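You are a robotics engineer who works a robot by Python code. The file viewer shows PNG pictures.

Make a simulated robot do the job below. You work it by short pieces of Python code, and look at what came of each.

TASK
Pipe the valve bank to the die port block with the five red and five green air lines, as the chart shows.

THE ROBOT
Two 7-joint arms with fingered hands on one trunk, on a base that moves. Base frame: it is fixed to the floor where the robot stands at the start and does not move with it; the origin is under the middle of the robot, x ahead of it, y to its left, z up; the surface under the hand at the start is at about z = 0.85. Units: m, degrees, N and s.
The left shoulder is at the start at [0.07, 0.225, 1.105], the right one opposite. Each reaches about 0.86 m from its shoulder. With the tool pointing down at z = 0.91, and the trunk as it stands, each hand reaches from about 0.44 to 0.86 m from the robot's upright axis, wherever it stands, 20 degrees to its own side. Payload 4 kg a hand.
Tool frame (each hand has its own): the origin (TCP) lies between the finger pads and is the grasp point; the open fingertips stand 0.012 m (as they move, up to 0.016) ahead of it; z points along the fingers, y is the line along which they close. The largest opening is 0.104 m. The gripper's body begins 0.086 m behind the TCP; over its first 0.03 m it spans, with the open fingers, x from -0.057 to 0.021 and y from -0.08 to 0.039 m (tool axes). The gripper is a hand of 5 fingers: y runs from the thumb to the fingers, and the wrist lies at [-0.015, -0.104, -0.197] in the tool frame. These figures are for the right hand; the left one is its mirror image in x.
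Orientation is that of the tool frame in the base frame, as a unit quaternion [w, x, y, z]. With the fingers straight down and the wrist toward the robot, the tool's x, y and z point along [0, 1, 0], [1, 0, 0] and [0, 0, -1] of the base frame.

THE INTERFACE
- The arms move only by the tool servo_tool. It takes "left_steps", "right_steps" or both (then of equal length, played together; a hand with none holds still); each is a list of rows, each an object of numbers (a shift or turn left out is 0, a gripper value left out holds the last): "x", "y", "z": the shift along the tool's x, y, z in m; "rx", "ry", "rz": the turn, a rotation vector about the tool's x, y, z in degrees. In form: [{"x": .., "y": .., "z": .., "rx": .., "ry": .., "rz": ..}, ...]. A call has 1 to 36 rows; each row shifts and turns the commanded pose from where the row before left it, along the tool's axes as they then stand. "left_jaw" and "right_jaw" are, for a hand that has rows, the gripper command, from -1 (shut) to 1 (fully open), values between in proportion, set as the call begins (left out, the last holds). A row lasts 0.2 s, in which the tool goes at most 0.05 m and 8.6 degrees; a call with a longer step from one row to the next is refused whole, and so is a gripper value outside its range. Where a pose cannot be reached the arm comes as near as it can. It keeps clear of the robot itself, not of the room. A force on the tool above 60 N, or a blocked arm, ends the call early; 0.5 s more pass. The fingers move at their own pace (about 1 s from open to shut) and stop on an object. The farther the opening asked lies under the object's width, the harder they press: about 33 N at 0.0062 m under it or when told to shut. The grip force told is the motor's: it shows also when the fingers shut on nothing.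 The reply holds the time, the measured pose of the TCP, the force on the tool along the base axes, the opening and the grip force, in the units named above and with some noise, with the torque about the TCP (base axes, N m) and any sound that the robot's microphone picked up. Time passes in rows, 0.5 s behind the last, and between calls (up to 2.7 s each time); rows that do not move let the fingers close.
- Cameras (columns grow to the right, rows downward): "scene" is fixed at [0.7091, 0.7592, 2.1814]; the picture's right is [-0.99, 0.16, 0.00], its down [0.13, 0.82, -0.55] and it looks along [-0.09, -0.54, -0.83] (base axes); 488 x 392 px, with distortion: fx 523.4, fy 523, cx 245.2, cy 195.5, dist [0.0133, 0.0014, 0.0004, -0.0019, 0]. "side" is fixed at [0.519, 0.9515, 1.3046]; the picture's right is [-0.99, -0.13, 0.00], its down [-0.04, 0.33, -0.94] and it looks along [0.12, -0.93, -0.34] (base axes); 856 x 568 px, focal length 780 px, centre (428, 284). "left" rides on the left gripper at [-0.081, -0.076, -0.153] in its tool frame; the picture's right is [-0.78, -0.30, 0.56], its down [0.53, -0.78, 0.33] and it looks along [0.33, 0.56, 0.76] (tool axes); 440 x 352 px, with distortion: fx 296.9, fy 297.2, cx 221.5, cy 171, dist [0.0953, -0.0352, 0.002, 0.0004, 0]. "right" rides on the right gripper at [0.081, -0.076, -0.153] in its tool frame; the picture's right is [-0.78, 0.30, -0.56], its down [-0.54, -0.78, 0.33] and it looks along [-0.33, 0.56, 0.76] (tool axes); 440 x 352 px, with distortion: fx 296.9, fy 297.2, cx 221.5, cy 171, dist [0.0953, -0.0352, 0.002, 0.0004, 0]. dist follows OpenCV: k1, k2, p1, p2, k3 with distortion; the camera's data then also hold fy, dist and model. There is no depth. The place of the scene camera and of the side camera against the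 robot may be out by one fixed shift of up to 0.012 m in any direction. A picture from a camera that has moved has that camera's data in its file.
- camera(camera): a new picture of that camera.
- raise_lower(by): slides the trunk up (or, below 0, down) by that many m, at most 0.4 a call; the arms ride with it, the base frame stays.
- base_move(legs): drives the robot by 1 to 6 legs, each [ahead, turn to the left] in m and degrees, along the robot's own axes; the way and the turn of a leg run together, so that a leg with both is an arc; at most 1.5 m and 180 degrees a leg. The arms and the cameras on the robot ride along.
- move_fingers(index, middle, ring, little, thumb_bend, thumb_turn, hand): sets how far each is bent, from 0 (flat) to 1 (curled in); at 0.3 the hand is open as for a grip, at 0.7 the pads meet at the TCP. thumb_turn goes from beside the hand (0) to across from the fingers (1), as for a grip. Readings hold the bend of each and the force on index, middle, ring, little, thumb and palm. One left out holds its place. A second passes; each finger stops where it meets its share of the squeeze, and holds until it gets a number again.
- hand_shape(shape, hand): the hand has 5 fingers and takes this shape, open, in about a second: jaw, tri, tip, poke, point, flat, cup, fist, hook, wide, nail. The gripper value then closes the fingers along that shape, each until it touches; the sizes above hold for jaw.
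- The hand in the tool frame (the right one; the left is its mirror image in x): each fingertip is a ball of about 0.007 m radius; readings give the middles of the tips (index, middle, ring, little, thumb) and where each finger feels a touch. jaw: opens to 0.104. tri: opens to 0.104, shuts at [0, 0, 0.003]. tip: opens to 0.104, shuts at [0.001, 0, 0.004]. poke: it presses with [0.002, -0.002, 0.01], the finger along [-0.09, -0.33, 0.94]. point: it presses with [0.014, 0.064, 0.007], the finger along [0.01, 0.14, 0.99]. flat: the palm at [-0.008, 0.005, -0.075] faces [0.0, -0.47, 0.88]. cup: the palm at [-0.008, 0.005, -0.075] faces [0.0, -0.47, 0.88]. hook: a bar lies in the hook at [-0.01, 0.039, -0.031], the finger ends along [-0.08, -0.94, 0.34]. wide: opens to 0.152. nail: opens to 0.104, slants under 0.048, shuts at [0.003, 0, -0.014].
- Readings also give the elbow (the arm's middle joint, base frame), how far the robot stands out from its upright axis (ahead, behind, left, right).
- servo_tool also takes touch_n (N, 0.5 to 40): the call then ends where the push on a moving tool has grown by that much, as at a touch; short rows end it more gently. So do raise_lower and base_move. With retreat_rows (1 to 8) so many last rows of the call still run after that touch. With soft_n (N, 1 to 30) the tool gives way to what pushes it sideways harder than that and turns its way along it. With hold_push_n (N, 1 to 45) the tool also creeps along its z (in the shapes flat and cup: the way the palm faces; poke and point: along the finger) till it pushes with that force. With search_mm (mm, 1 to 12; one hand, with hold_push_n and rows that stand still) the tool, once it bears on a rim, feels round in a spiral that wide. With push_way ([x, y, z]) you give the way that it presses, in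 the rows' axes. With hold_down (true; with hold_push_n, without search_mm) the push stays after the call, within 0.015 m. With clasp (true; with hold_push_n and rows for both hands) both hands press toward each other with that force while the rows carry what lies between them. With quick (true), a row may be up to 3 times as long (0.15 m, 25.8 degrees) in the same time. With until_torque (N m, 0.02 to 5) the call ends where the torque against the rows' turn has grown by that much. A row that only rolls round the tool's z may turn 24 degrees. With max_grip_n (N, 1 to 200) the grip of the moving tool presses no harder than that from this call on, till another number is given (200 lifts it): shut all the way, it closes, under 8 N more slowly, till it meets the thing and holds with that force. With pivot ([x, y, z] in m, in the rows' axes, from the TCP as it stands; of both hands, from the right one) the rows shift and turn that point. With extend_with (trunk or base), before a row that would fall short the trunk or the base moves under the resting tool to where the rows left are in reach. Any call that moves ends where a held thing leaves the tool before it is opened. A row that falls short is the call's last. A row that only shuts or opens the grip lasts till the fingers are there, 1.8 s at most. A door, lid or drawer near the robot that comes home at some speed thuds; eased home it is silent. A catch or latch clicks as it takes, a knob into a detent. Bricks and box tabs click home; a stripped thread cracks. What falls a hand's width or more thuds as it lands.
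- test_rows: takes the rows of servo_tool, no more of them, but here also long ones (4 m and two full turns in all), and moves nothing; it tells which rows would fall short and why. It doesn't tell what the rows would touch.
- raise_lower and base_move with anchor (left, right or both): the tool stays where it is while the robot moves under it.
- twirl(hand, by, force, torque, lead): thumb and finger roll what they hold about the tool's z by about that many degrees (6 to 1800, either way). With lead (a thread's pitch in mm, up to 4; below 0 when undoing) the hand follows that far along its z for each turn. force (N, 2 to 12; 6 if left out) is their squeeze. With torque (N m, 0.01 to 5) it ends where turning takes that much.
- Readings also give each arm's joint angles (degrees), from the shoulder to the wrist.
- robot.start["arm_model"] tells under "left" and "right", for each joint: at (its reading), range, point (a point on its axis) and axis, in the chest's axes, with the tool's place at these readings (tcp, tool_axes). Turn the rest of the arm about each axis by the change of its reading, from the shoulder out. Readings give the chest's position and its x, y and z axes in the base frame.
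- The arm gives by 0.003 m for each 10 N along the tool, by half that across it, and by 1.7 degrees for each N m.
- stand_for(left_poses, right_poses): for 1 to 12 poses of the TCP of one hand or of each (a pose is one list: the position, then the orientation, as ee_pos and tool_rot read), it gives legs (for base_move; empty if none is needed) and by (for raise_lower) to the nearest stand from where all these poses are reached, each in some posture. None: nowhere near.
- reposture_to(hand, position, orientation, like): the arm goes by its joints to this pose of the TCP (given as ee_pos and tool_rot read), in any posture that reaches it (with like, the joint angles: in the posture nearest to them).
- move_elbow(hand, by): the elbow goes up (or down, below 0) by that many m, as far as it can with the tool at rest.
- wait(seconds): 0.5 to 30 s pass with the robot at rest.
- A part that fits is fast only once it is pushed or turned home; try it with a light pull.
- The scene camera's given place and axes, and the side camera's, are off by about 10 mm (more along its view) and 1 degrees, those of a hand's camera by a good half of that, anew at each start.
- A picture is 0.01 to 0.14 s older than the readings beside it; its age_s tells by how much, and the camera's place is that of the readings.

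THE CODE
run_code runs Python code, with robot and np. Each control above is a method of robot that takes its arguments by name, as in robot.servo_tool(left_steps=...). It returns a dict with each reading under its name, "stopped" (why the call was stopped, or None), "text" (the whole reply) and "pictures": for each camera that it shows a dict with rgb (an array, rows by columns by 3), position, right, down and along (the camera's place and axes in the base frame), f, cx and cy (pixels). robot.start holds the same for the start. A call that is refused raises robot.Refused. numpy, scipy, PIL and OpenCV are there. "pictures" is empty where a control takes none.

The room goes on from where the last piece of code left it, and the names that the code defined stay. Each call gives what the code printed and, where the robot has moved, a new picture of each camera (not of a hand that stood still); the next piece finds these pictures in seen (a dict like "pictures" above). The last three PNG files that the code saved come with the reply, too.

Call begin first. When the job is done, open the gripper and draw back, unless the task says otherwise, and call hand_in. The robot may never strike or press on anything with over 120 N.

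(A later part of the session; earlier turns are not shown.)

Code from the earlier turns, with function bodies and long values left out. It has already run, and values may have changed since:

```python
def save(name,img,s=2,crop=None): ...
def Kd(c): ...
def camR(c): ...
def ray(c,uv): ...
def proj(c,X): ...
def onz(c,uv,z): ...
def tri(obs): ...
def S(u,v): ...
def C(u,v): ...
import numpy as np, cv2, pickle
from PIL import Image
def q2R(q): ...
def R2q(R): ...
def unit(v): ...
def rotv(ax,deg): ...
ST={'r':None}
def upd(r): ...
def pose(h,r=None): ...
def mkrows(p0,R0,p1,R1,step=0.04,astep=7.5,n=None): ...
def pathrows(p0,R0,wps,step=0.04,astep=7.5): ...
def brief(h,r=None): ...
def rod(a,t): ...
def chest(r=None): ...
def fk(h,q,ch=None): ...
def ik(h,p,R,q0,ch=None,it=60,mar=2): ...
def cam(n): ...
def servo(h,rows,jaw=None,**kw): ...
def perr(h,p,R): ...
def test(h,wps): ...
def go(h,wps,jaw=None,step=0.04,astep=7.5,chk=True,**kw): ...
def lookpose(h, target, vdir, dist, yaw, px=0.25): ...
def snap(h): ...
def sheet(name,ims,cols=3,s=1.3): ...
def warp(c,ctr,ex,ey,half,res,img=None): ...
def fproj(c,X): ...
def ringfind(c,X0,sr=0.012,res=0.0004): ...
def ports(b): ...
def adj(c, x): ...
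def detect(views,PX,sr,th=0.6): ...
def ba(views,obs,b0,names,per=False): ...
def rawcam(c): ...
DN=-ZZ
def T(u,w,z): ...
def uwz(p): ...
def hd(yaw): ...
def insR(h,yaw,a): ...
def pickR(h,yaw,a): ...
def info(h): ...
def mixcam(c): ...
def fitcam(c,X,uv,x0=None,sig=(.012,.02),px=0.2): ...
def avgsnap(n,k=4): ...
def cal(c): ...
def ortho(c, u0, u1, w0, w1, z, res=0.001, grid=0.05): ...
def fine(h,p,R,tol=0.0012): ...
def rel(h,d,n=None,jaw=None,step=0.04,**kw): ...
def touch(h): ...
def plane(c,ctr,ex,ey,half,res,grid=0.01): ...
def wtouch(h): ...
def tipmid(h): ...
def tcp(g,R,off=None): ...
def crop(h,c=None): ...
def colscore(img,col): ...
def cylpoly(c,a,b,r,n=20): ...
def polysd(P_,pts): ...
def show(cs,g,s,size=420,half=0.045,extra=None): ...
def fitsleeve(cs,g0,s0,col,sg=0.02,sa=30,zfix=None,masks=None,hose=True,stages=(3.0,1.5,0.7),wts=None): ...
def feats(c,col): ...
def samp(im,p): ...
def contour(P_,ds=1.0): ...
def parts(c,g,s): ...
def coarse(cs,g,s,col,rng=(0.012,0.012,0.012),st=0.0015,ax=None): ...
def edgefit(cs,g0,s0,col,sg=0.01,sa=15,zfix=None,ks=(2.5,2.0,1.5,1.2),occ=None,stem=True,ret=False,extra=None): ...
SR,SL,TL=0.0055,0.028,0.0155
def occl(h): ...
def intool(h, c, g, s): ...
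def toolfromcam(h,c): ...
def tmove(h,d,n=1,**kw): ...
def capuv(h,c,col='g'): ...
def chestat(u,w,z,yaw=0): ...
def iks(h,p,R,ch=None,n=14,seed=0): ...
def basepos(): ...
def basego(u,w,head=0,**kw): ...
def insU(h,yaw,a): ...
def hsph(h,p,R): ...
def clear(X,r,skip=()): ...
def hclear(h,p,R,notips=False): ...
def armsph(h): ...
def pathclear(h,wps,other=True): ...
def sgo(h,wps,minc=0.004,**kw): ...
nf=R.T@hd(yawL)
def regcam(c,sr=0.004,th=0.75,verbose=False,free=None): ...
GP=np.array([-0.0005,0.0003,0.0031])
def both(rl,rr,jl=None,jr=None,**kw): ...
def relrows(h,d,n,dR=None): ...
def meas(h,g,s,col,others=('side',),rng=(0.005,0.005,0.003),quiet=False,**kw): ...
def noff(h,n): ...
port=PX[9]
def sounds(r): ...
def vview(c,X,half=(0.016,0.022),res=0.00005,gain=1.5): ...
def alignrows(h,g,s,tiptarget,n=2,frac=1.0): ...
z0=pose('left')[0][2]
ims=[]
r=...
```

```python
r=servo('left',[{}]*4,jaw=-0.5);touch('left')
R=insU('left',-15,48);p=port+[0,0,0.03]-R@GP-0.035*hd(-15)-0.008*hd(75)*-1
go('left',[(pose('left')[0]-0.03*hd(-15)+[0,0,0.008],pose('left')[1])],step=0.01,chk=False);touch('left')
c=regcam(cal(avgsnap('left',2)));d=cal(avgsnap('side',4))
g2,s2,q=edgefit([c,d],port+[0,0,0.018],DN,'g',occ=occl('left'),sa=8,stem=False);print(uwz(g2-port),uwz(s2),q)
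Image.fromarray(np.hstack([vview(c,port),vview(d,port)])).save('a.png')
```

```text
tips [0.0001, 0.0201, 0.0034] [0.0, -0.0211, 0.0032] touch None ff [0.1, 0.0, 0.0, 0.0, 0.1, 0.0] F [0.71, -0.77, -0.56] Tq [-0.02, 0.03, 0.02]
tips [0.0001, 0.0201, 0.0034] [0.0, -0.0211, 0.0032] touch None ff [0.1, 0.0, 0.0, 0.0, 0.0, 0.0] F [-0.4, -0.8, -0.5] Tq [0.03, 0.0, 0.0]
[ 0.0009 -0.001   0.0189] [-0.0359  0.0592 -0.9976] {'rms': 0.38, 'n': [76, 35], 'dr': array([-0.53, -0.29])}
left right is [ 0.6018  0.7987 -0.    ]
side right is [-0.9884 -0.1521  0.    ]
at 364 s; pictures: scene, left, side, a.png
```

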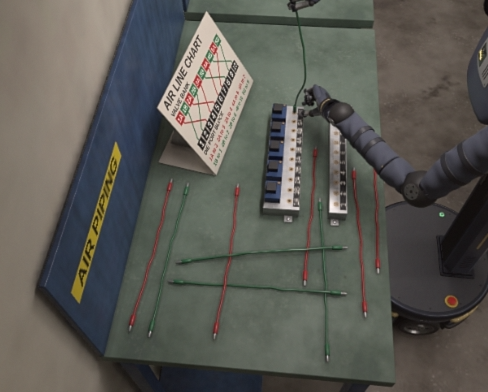

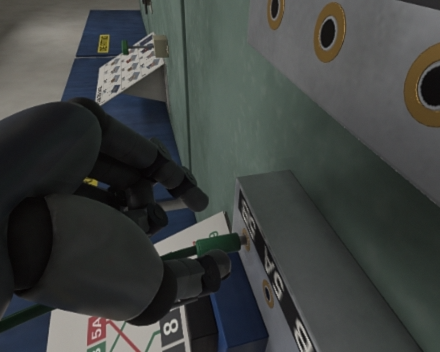

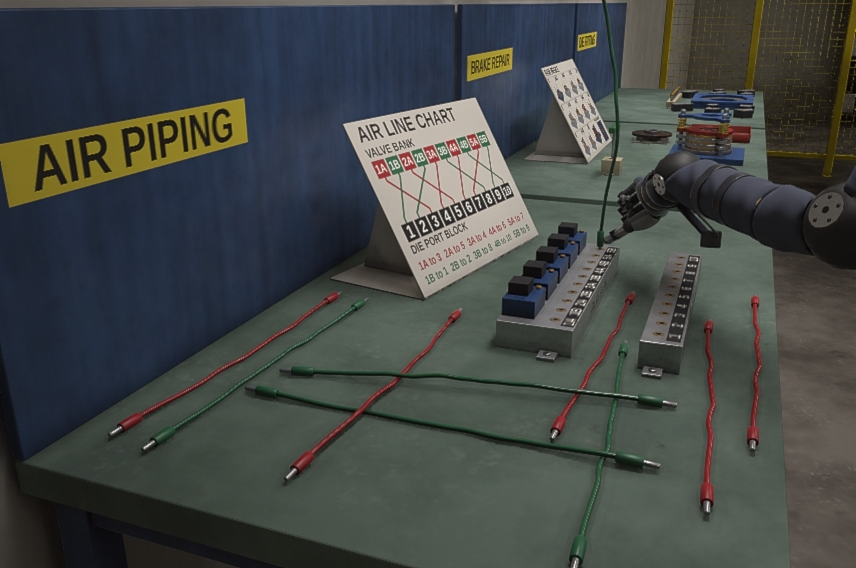

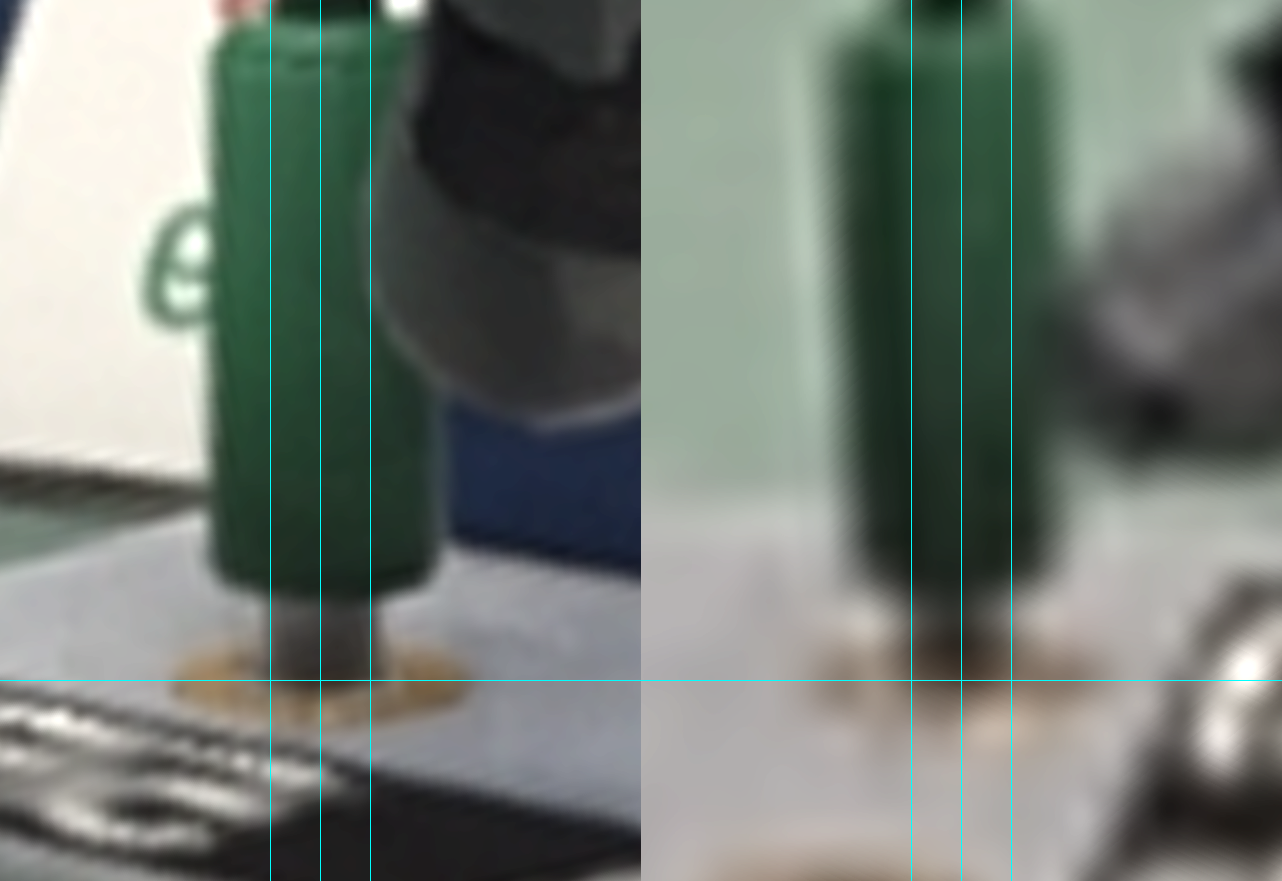

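```python
R=insU('left',-15,45);nf=R.T@hd(-15)
gp=port+T(0.0005,-0.0005,0.019+0.014+0.010)
go('left',[(gp-R@GP-0.025*hd(-15),R),(gp-R@GP,R)],step=0.008,chk=False,jaw=-0.6);fine('left',gp-R@GP,R,0.0007)
c=regcam(cal(snap('left')));d=cal(snap('side'));pt,Rt=toolfromcam('left',c);print('tips vs port',uwz(pt+Rt@GP-port))
servo('left',[{}]*3,jaw=-0.88,max_grip_n=15);touch('left');print(ST['r']['left_grip_width'])
c=regcam(cal(snap('left')));d=cal(snap('side'));i1=show([c,d],port+[0,0,0.028],None,450,0.04)
r=servo('left',relrows('left',[0,0,-0.012],8),touch_n=3);touch('left')
c=regcam(cal(snap('left')));d=cal(snap('side'));pt,Rt=toolfromcam('left',c);print('tips vs port',uwz(pt+Rt@GP-port))
Image.fromarray(np.hstack([i1,show([c,d],port+[0,0,0.028],None,450,0.04)])).save('a.png')
```

```text
tips vs port [ 0.0007 -0.0011  0.0422]
tips [-0.001, 0.0079, 0.003] [-0.0006, -0.0112, 0.0021] touch None ff [0.1, 0.1, 0.0, 0.0, 0.0, 0.0] F [0.18, -0.12, 0.43] Tq [0.0, 0.0, 0.01]
0.0064
STOPPED: stopped in row 4 (left hand): the force on the tool changed by as much as was asked; the commanded pose now lies on the row's line, as far along as the tool got
tips [-0.0009, 0.0067, 0.0036] [-0.0003, -0.0118, 0.0028] touch None ff [0.0, 0.1, 0.0, 0.0, 0.0, 0.1] F [-0.1, -0.2, 1.9] Tq [-0.01, -0.01, 0.01]
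tips vs port [-0.     -0.0009  0.0427]
at 369 s; pictures: scene, left, side, a.png
```

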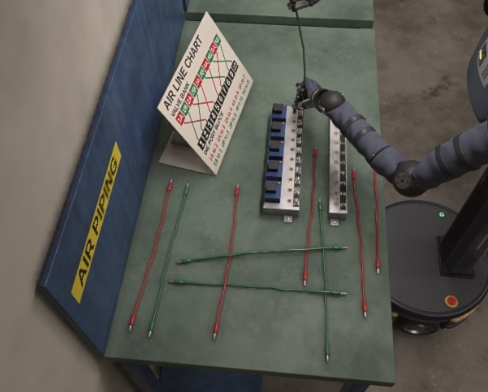

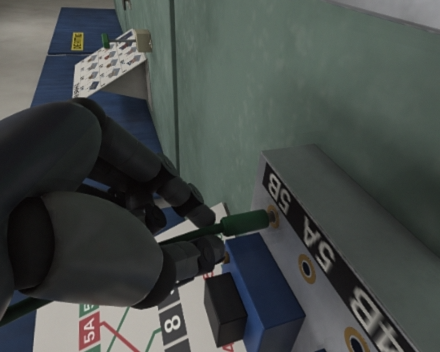

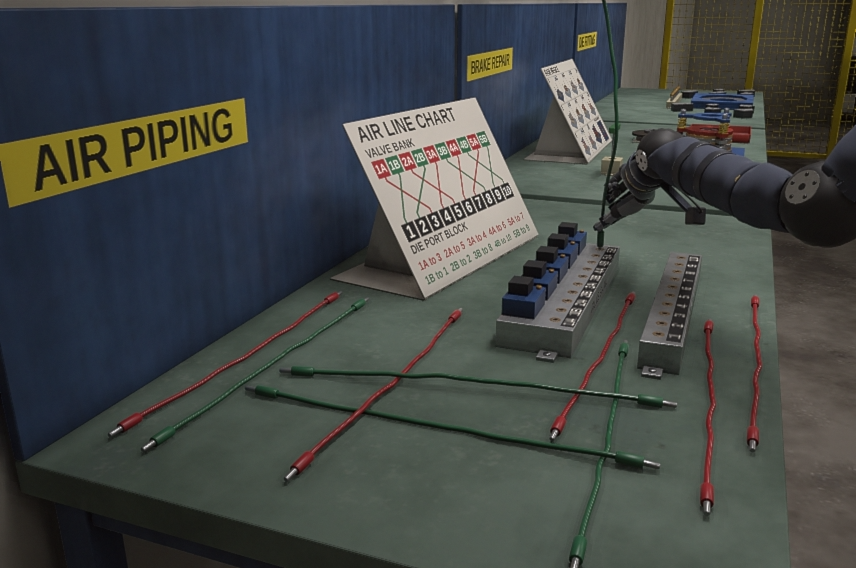

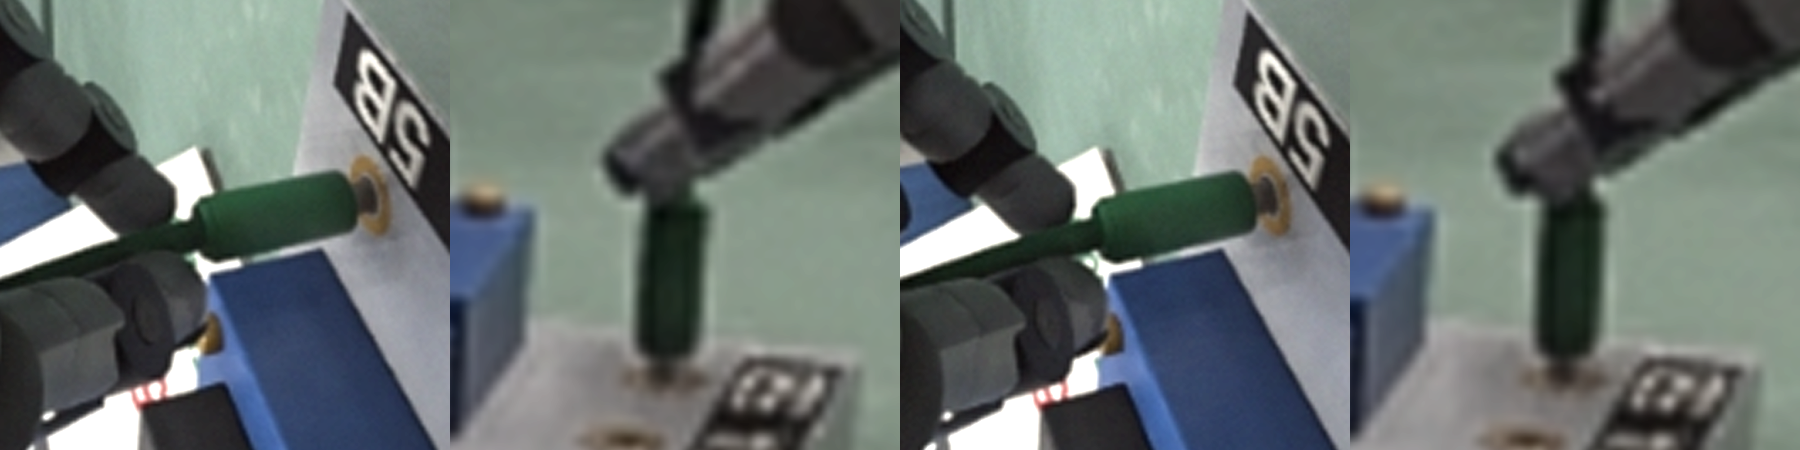

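```python
print(ST['r']['text'][:900])
for i in range(4):
    r=servo('left',relrows('left',[0,0,-0.0015],1)+[{}]*2);c=regcam(cal(snap('left')));pt,Rt=toolfromcam('left',c)
    print(r['time_s'],uwz(pt+Rt@GP-port),r['left_mean force'],r['left_torque'],r['left_finger forces'],r['left_finger_force'],r['right_mean force'],sounds(r))
    if r['left_mean force'][2]>5: break
d=cal(avgsnap('side'));save('a.png',d['rgb'],5,(560,130,760,280));save('b.png',c['rgb'],2)
```

```text
time_s: 369.2
left_ee_pos: [0.3982, -0.3666, 0.9367]
left_tool_rot: [0.097, 0.894, -0.23, 0.371]
left_ft_force: [-0.1, -0.2, 1.9]
left_torque: [-0.01, -0.01, 0.01]
left_grip_width: 0.003
left_finger_force: 0.6
left_shape: tip
left_bend: [0.68, 0.94, 0.96, 0.97, 0.68, 1.0]
left_finger forces: [0.0, 0.1, 0.0, 0.0, 0.0, 0.1]
left_fingertips: [[-0.0009, 0.0067, 0.0036], [0.0084, -0.0045, -0.049], [0.0255, -0.0069, -0.0558], [0.036, -0.0089, -0.0643], [-0.0003, -0.0118, 0.0028]]
left_joint angles: [35.5, 3.5, -55.6, 74.7, 43.6, -38.8, -74.6]
left_elbow: [0.1992, 0.0675, 1.0837]
right_ee_pos: [0.4366, -0.3804, 1.3075]
right_tool_rot: [0.441, 0.259, 0.848, -0.136]
right_ft_force: [-0.6, 0.3, 0.8]
right_torque: [0.02, -0.04, -0.03]
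right_grip_width: 0.0052
right_finger_force: 24.9
right_shape: nail
right_bend: [0.75, 1.0, 1.0, 1.0, 0.5, 1.0]
right_finger forces: [24.1, 0.0, 0.0, 0.0, 22.5, 0.0]

369.8 [ 0.0008 -0.0011  0.042 ] [-1.02, 0.62, 3.65] [-0.01, 0.0, -0.03] [0.0, 0.0, 0.1, 0.0, 0.0, 0.1] 0.5 [-0.24, -0.08, -0.26] []
370.6 [ 0.0003 -0.0005  0.0417] [-0.21, 0.03, 5.01] [-0.03, -0.06, 0.03] [0.0, 0.0, 0.0, 0.0, 0.1, 0.1] 1.1 [0.23, 0.01, 0.32] []
at 371 s; pictures: scene, side, a.png, b.png
```

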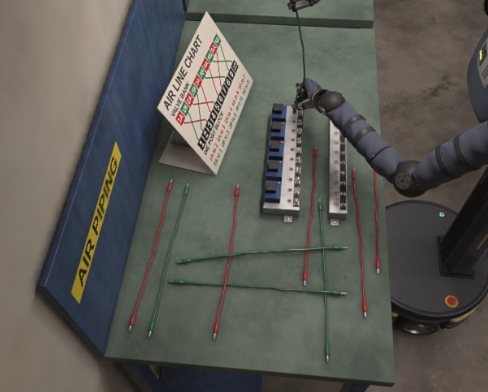

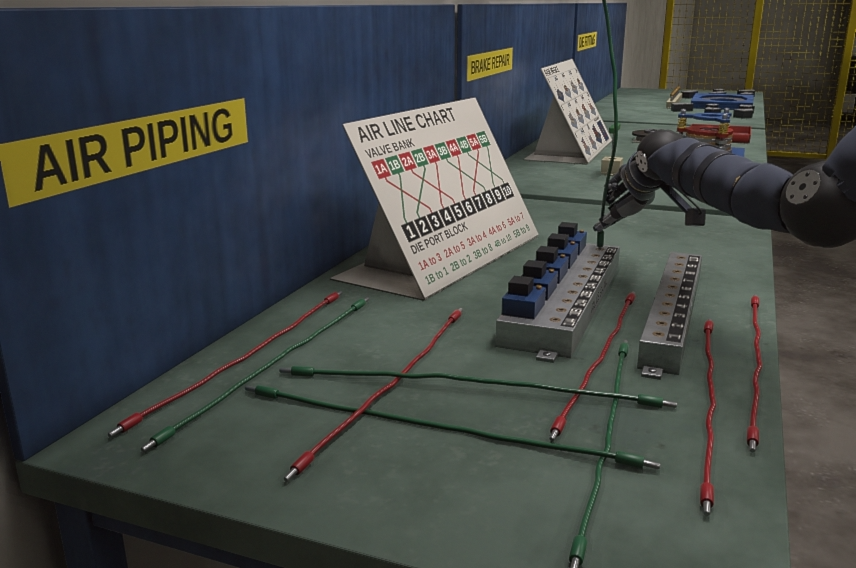

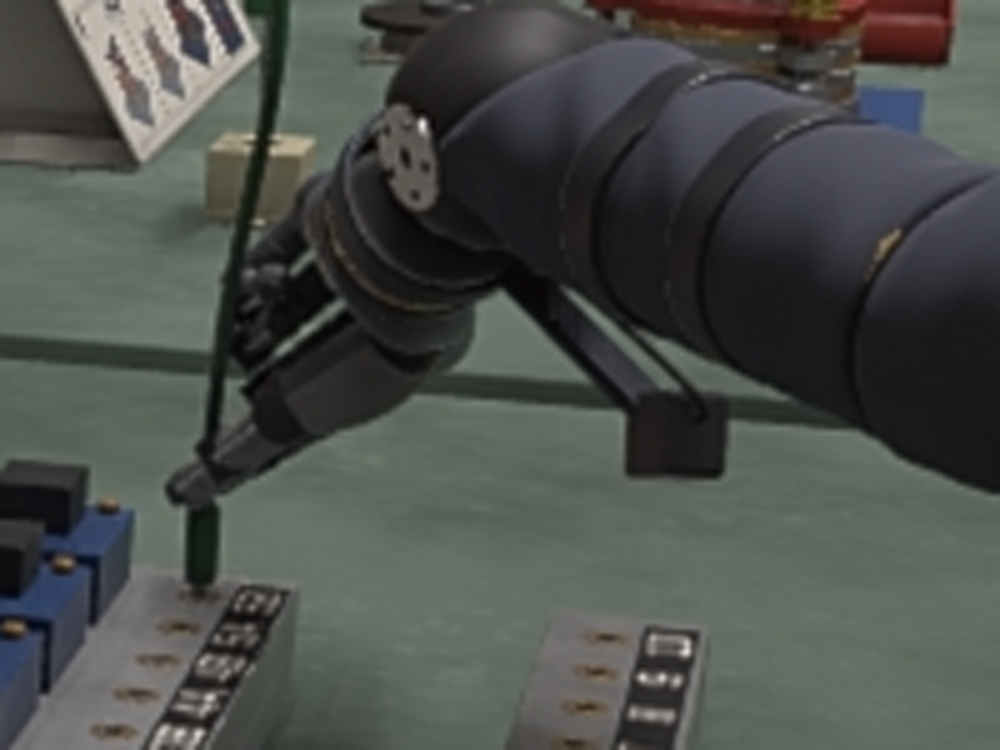

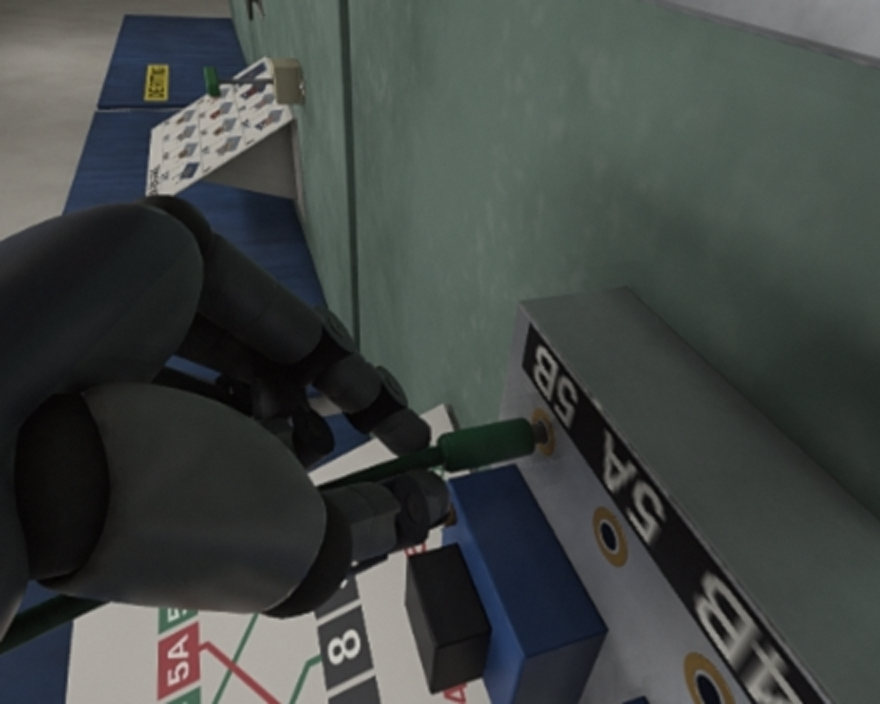

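```python
ims=[]
def gapm(c,col,g0=None):
    g2,s2,q=edgefit([c],port+[0,0,0.018] if g0 is None else g0,DN,col,occ=occl(c['name']),sa=3,stem=False,extra=lambda g,s:(g-port)[:2]/0.0005);return g2[2]-port[2]-SL/2
for i in range(7):
    F=np.array(r['left_mean force']);lat=np.array([F[0],F[1],0])*0.0003
    r=servo('left',relrows('left',lat+[0,0,-0.003],1)+[{}]*2);c=regcam(cal(snap('left')));pt,Rt=toolfromcam('left',c)
    print(r['time_s'],uwz(pt+Rt@GP-port),'gap %.4f'%gapm(c,'g'),r['left_mean force'],r['left_finger forces'],r['left_finger_force'],sounds(r))
    ims.append(vview(c,port+[0,0,0.0],half=(0.016,0.034),res=0.00013))
    if r['left_mean force'][2]>24 or r['stopped'] or sounds(r): break
Image.fromarray(np.hstack(ims)).save('a.png')
```

```text
371.3 [-0.0004 -0.0007  0.0397] gap 0.0059 [-0.42, 0.09, 4.94] [0.1, 0.1, 0.1, 0.0, 0.0, 0.0] 0.6 []
left right is [ 0.6412  0.7674 -0.    ]
372.1 [-0.0005 -0.0012  0.0375] gap 0.0057 [-0.27, 0.47, 5.62] [1.3, 0.0, 0.0, 0.1, 0.1, 0.0] 1.0 []
left right is [ 0.6402  0.7682 -0.    ]
372.8 [-0.0006 -0.0015  0.0357] gap 0.0056 [0.02, -0.64, 6.41] [3.1, 0.1, 0.0, 0.0, 0.9, 0.1] 1.0 []
left right is [ 0.6388  0.7693 -0.    ]
373.7 [-0.0011 -0.0015  0.0331] gap 0.0056 [-0.37, 0.12, 8.21] [3.2, 0.0, 0.0, 0.0, 3.2, 0.1] 0.2 []
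left right is [ 0.6389  0.7693 -0.    ]
374.5 [ 0.0002 -0.001   0.0253] gap 0.0043 [-0.29, -0.38, 1.32] [2.4, 0.0, 0.1, 0.0, 2.2, 0.0] 0.6 []
left right is [ 0.643   0.7659 -0.    ]
375.2 [ 0.0001 -0.0012  0.0232] gap 0.0054 [0.02, 0.57, 2.8] [2.6, 0.0, 0.0, 0.0, 3.0, 0.1] 0.1 []
left right is [ 0.6417  0.767  -0.    ]
375.9 [-0.0002 -0.001   0.0206] gap 0.0053 [-0.15, 0.04, 3.67] [3.0, 0.0, 0.0, 0.0, 2.5, 0.0] 0.8 []
left right is [ 0.6413  0.7673 -0.    ]
at 376 s; pictures: scene, left, side, a.png
```

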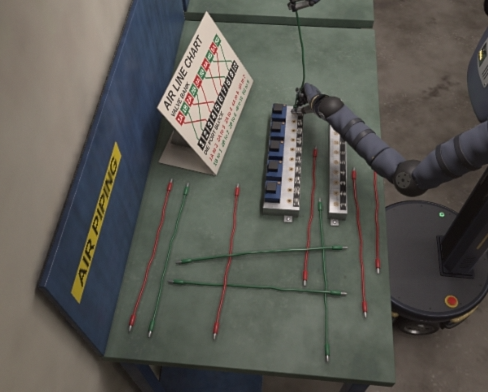

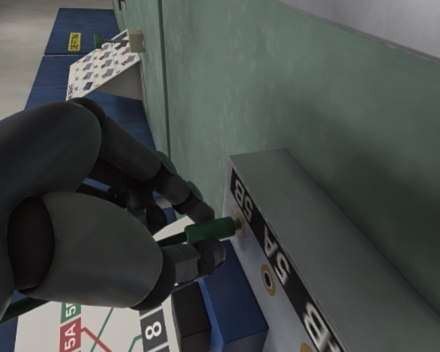

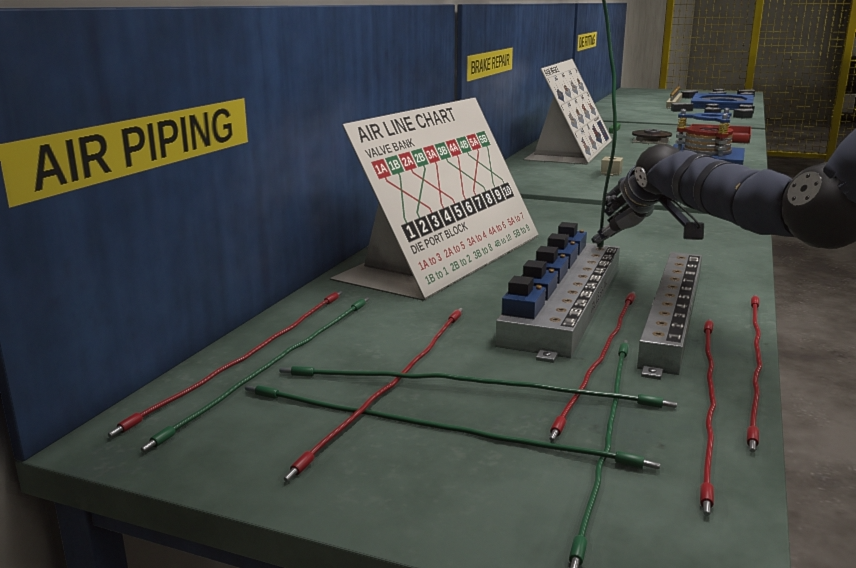

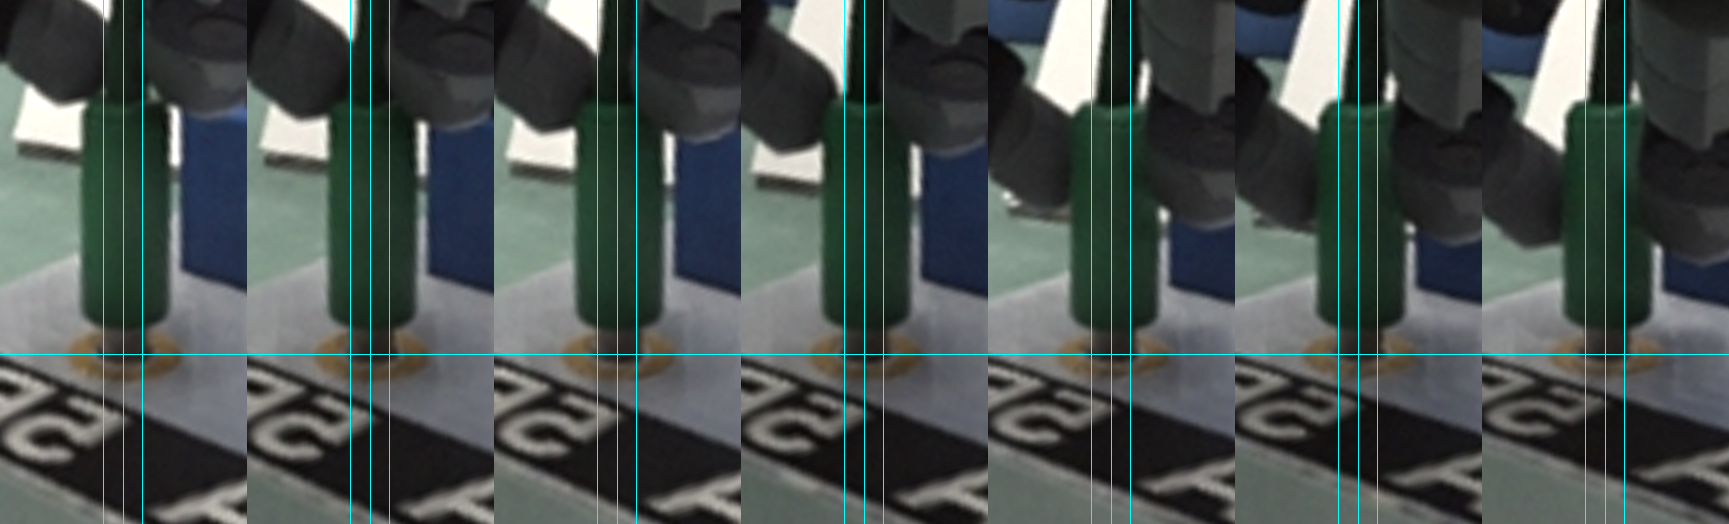

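```python
r=servo('left',relrows('left',[0,0,0.004],1)+[{}]*1);r=servo('left',[{}]*3,jaw=-1,max_grip_n=200);touch('left');print(noff('left',nf))
ims=[]
for i in range(7):
    F=np.array(r['left_mean force']);lat=np.array([F[0],F[1],0])*0.0003
    r=servo('left',relrows('left',lat+[0,0,-0.005],1)+[{}]*1);c=regcam(cal(snap('left')));pt,Rt=toolfromcam('left',c);r.setdefault('left_mean force',r['left_ft_force'])
    print(r['time_s'],uwz(pt+Rt@GP-port),'gap %.4f'%gapm(c,'g'),r['left_mean force'],r['left_finger forces'],noff('left',nf),sounds(r))
    ims.append(vview(c,port+[0,0,0.0],half=(0.016,0.034),res=0.00013))
    if r['left_mean force'][2]>30 or r['stopped'] or sounds(r) or (pt+Rt@GP-port)[2]<0.011: break
Image.fromarray(np.hstack(ims)).save('a.png')
```

```text
tips [-0.0008, 0.0093, 0.0052] [-0.0003, -0.0114, 0.0033] touch [[-0.0003, 0.0045, 0.0054], None, None, None, [-0.0003, -0.0073, 0.0031]] ff [16.2, 0.1, 0.0, 0.1, 15.6, 0.0] F [0.04, -0.88, -0.68] Tq [-0.01, -0.01, -0.03]
0.0002
378.7 [ 0.     -0.0022  0.0206] gap 0.0056 [-0.9, -1.0, 5.4] [26.3, 0.0, 0.0, 0.0, 25.8, 0.1] 0.0003 []
left right is [ 0.6383  0.7698 -0.    ]
379.3 [-0.0003 -0.0012  0.0195] gap 0.0055 [0.1, 3.3, 10.0] [29.6, 0.0, 0.0, 0.0, 32.6, 0.1] -0.0 []
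left right is [ 0.6403  0.7681 -0.    ]
379.8 [-0.0006 -0.0013  0.0186] gap 0.0054 [0.2, 3.5, 15.8] [29.6, 0.0, 0.0, 0.0, 33.1, 0.0] 0.0007 []
left right is [ 0.6381  0.77   -0.    ]
380.4 [-0.0014 -0.0005  0.0167] gap 0.0052 [-0.2, 3.2, 19.7] [29.5, 0.0, 0.0, 0.0, 33.4, 0.0] 0.0002 []
left right is [ 0.6392  0.7691 -0.    ]
381.0 [-0.0014 -0.      0.0142] gap 0.0052 [-0.5, 3.3, 22.1] [29.6, 0.0, 0.0, 0.0, 33.6, 0.0] 0.0001 []
left right is [ 0.6419  0.7668 -0.    ]
381.6 [-0.0022  0.0008  0.0107] gap 0.0049 [-0.9, 4.6, 25.2] [29.3, 0.0, 0.1, 0.0, 33.3, 0.1] 0.0007 []
left right is [ 0.6399  0.7684 -0.    ]
at 382 s; pictures: scene, right, left, side, a.png
```

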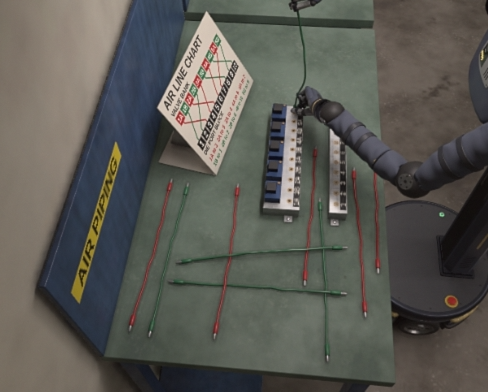

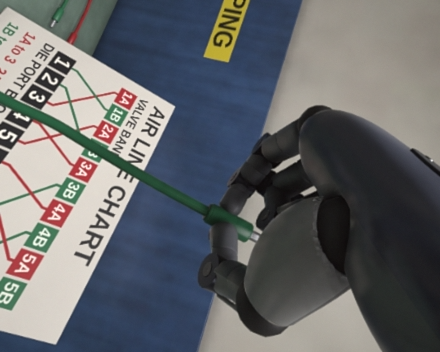

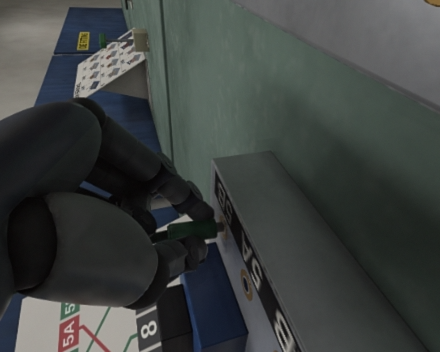

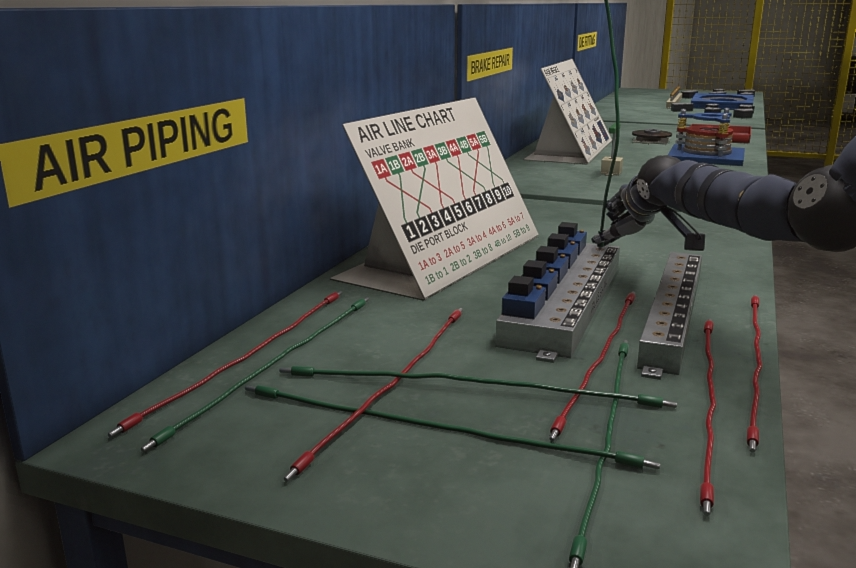

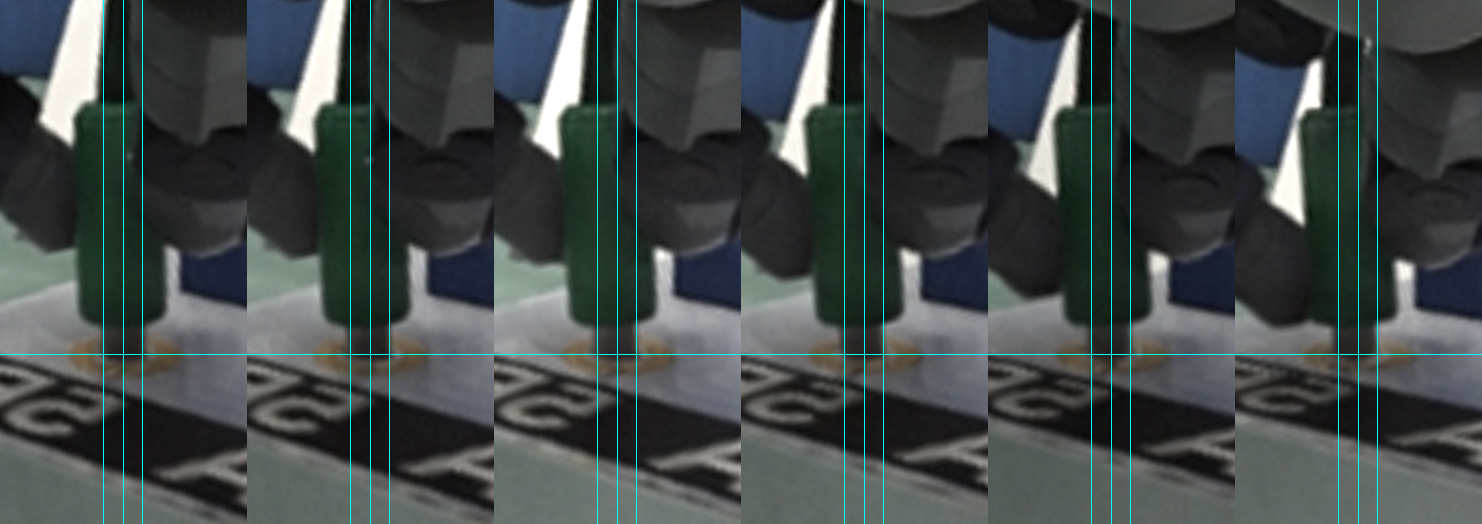

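```python
r=servo('left',relrows('left',[0,0,0.020],3));touch('left')
r=servo('left',[{}]*3,jaw=-0.62);touch('left')
c=regcam(cal(snap('left')));pt,Rt=toolfromcam('left',c);e=port+[0,0,0.017]-(pt+Rt@GP);print(uwz(e));rel('left',e,n=2)
r=servo('left',[{}]*4,jaw=-1,max_grip_n=15);touch('left');print(noff('left',nf))
ims=[]
for i in range(6):
    r=servo('left',relrows('left',[0,0,0.002],1)+[{}]*2);c=regcam(cal(snap('left')));pt,Rt=toolfromcam('left',c)
    print(r['time_s'],uwz(pt+Rt@GP-port),'gap %.4f'%gapm(c,'g'),r['left_mean force'],r['left_finger forces'],noff('left',nf),sounds(r))
    ims.append(vview(c,port+[0,0,0.0],half=(0.016,0.034),res=0.00013))
    if r['left_mean force'][2]<-8 or r['stopped'] or sounds(r): break
Image.fromarray(np.hstack(ims)).save('a.png')
```

```text
tips [-0.0011, 0.0105, 0.0051] [0.0066, -0.0068, 0.0014] touch [[-0.0006, 0.0084, 0.0073], None, None, None, [0.0077, -0.0032, 0.0012]] ff [30.5, 0.0, 0.1, 0.0, 29.8, 0.0] F [-0.2, -1.4, 2.0] Tq [-0.18, 0.06, 0.04]
tips [0.0, 0.0184, 0.004] [-0.0002, -0.0179, 0.0031] touch None ff [0.0, 0.0, 0.0, 0.0, 0.0, 0.0] F [0.11, -0.89, 0.63] Tq [-0.01, 0.02, 0.01]
[ 0.0025 -0.0026  0.0045]
tips [-0.0012, 0.0096, 0.0039] [0.0002, -0.0112, 0.0026] touch [[-0.0018, 0.0065, 0.0028], None, None, None, [-0.0008, -0.007, 0.0034]] ff [14.7, 0.0, 0.0, 0.0, 14.6, 0.0] F [0.37, -0.23, 0.14] Tq [-0.04, 0.02, 0.02]
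-0.0007
387.2 [ 0.0011 -0.0006  0.0174] gap 0.0045 [0.49, -0.5, -2.03] [14.3, 0.1, 0.0, 0.1, 14.3, 0.1] -0.0007 []
left right is [ 0.646   0.7633 -0.    ]
387.9 [ 0.0016 -0.0011  0.0181] gap 0.0049 [0.42, 0.28, -5.15] [13.9, 0.0, 0.1, 0.0, 14.2, 0.0] -0.0011 []
left right is [ 0.646   0.7633 -0.    ]
388.6 [ 0.001  -0.0011  0.0217] gap 0.0087 [0.71, 0.43, -3.92] [13.9, 0.1, 0.0, 0.0, 14.6, 0.1] -0.0017 []
left right is [ 0.6444  0.7647 -0.    ]
389.5 [ 0.0006 -0.0009  0.0251] gap -0.0037 [0.04, -0.04, -0.77] [14.7, 0.0, 0.0, 0.0, 14.3, 0.1] -0.0012 []
left right is [ 0.644  0.765 -0.   ]
390.1 [ 0.001  -0.0011  0.0262] gap 0.0069 [0.02, -0.33, -0.67] [14.6, 0.1, 0.0, 0.0, 14.4, 0.1] -0.0015 []
left right is [ 0.6445  0.7646 -0.    ]
390.9 [0.001  0.0001 0.028 ] gap 0.0071 [0.18, 0.04, -0.07] [14.5, 0.0, 0.0, 0.0, 14.5, 0.0] -0.0015 []
left right is [ 0.6491  0.7607 -0.    ]
at 391 s; pictures: scene, right, left, side, a.png
```

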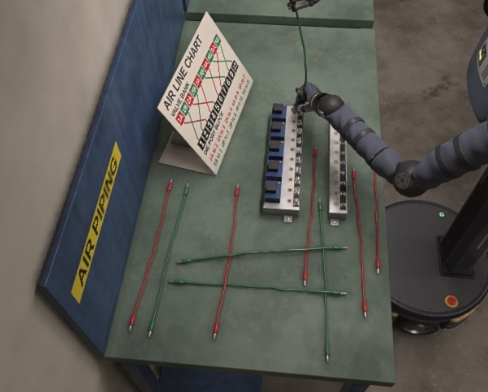

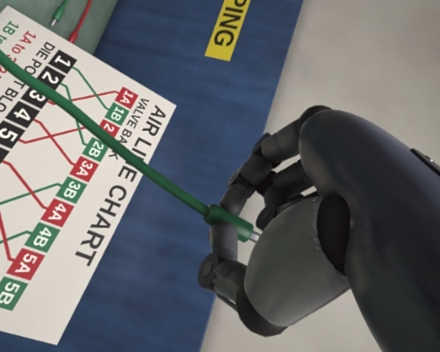

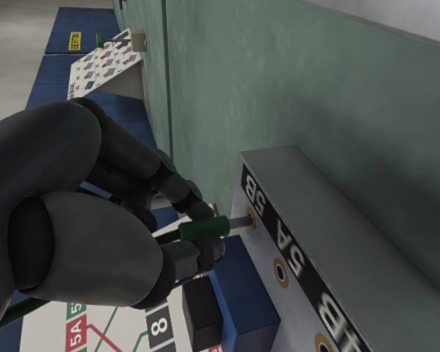

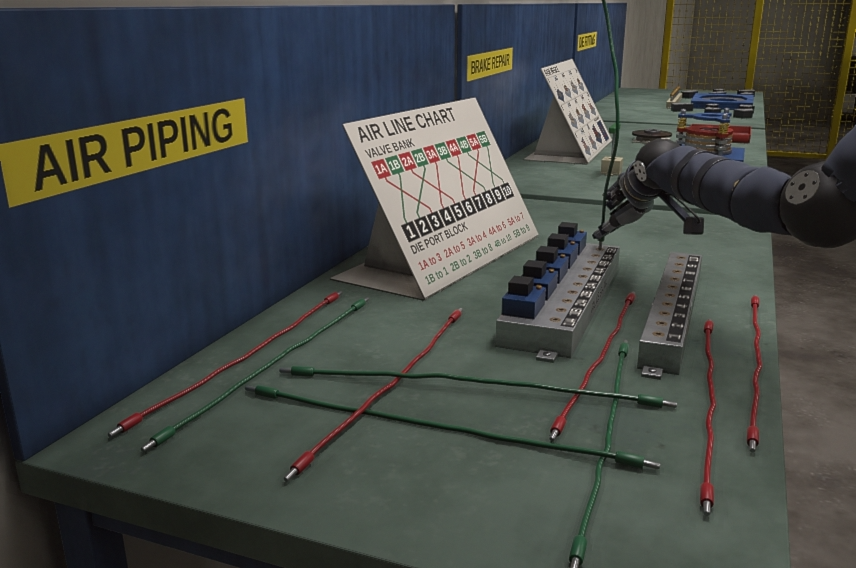

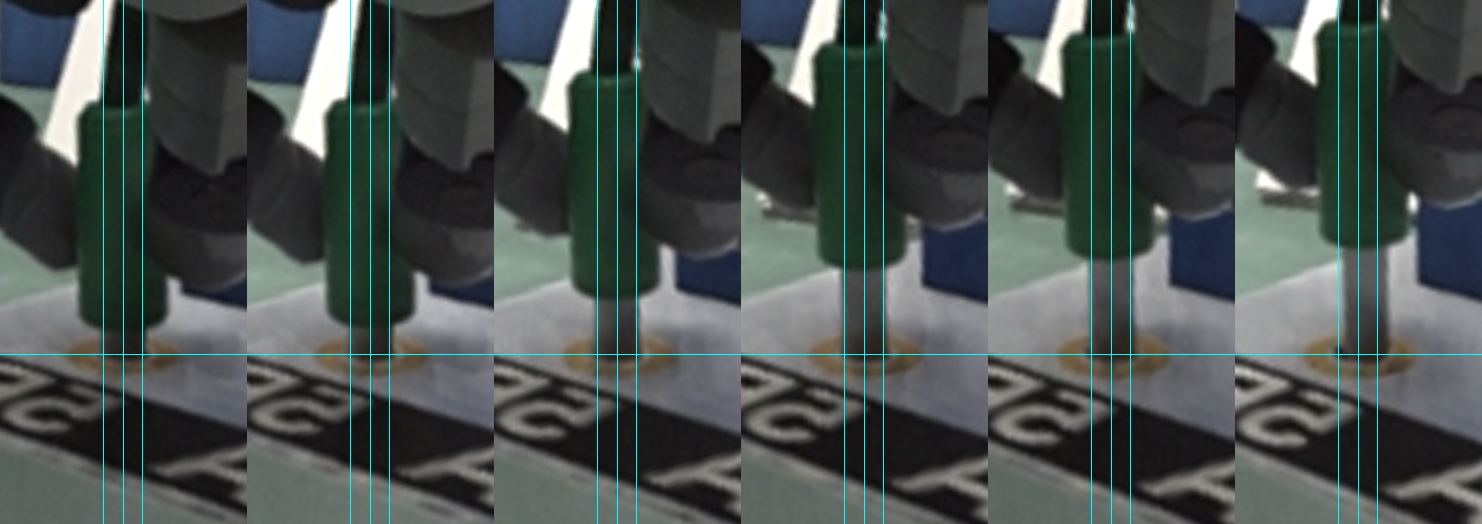

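```python
def gapm(c,col,port,guess=None):
    g0,_=coarse([c],port+[0,0,0.022],DN,col,(0,0,0.010),st=0.0007)
    g2,s2,q=edgefit([c],g0,DN,col,occ=occl(c['name']),sa=3,stem=False,ks=(1.5,1.2),extra=lambda g,s:(g-port)[:2]/0.0005);return g2[2]-port[2]-SL/2
ims=[];r=ST['r']
for i in range(9):
    F=np.array(r['left_mean force']);lat=np.array([F[0],F[1],0])*0.0003
    r=servo('left',relrows('left',lat+[0,0,-0.003],1)+[{}]*2);c=regcam(cal(snap('left')));pt,Rt=toolfromcam('left',c)
    print(r['time_s'],uwz(pt+Rt@GP-port),'gap %.4f'%gapm(c,'g',port),r['left_mean force'],r['left_torque'],noff('left',nf),sounds(r))
    ims.append(vview(c,port+[0,0,0.0],half=(0.012,0.034),res=0.00013))
    if r['left_mean force'][2]>11 or r['stopped'] or sounds(r): break
Image.fromarray(np.hstack(ims)).save('a.png')
r=servo('left',relrows('left',[0,0,0.009],1)+[{}]*3,jaw=-0.55);touch('left')
go('left',[(pose('left')[0]-0.04*hd(-15)+[0,0,0.02],pose('left')[1])],step=0.01,chk=False)
```

```text
391.6 [ 0.0002 -0.0004  0.0253] gap 0.0125 [0.05, -0.46, -0.2] [-0.01, -0.04, 0.01] -0.0018 []
left right is [ 0.645   0.7642 -0.    ]
392.3 [ 0.0002 -0.0011  0.0232] gap 0.0106 [-0.2, -0.2, 2.21] [-0.05, 0.0, 0.07] -0.0016 []
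left right is [ 0.6429  0.766  -0.    ]
393.0 [-0.0002 -0.0013  0.0218] gap 0.0099 [-0.11, -0.54, 4.51] [0.01, 0.01, -0.02] -0.0016 []
left right is [ 0.6405  0.768  -0.    ]
393.7 [-0.0001 -0.0017  0.0185] gap 0.0070 [0.48, -0.68, 4.08] [-0.04, 0.02, 0.01] -0.001 []
left right is [ 0.6397  0.7686 -0.    ]
394.4 [ 0.0002 -0.0016  0.0173] gap 0.0064 [0.97, -1.02, 6.63] [-0.06, 0.01, 0.02] -0.0012 []
left right is [ 0.6405  0.7679 -0.    ]
395.1 [ 0.0009 -0.0022  0.0159] gap 0.0057 [0.63, -0.63, 9.8] [-0.07, 0.05, 0.0] -0.0014 []
left right is [ 0.6413  0.7672 -0.    ]
395.8 [ 0.0009 -0.0024  0.015 ] gap 0.0053 [-0.05, 0.35, 12.43] [-0.04, 0.04, 0.02] -0.0016 []
left right is [ 0.6401  0.7683 -0.    ]
tips [0.0001, 0.0191, 0.0041] [0.0001, -0.0208, 0.0031] touch None ff [0.0, 0.0, 0.0, 0.0, 0.0, 0.0] F [-0.29, 0.45, 0.78] Tq [-0.01, -0.01, -0.03]
at 399 s; pictures: scene, left, side, a.png
```

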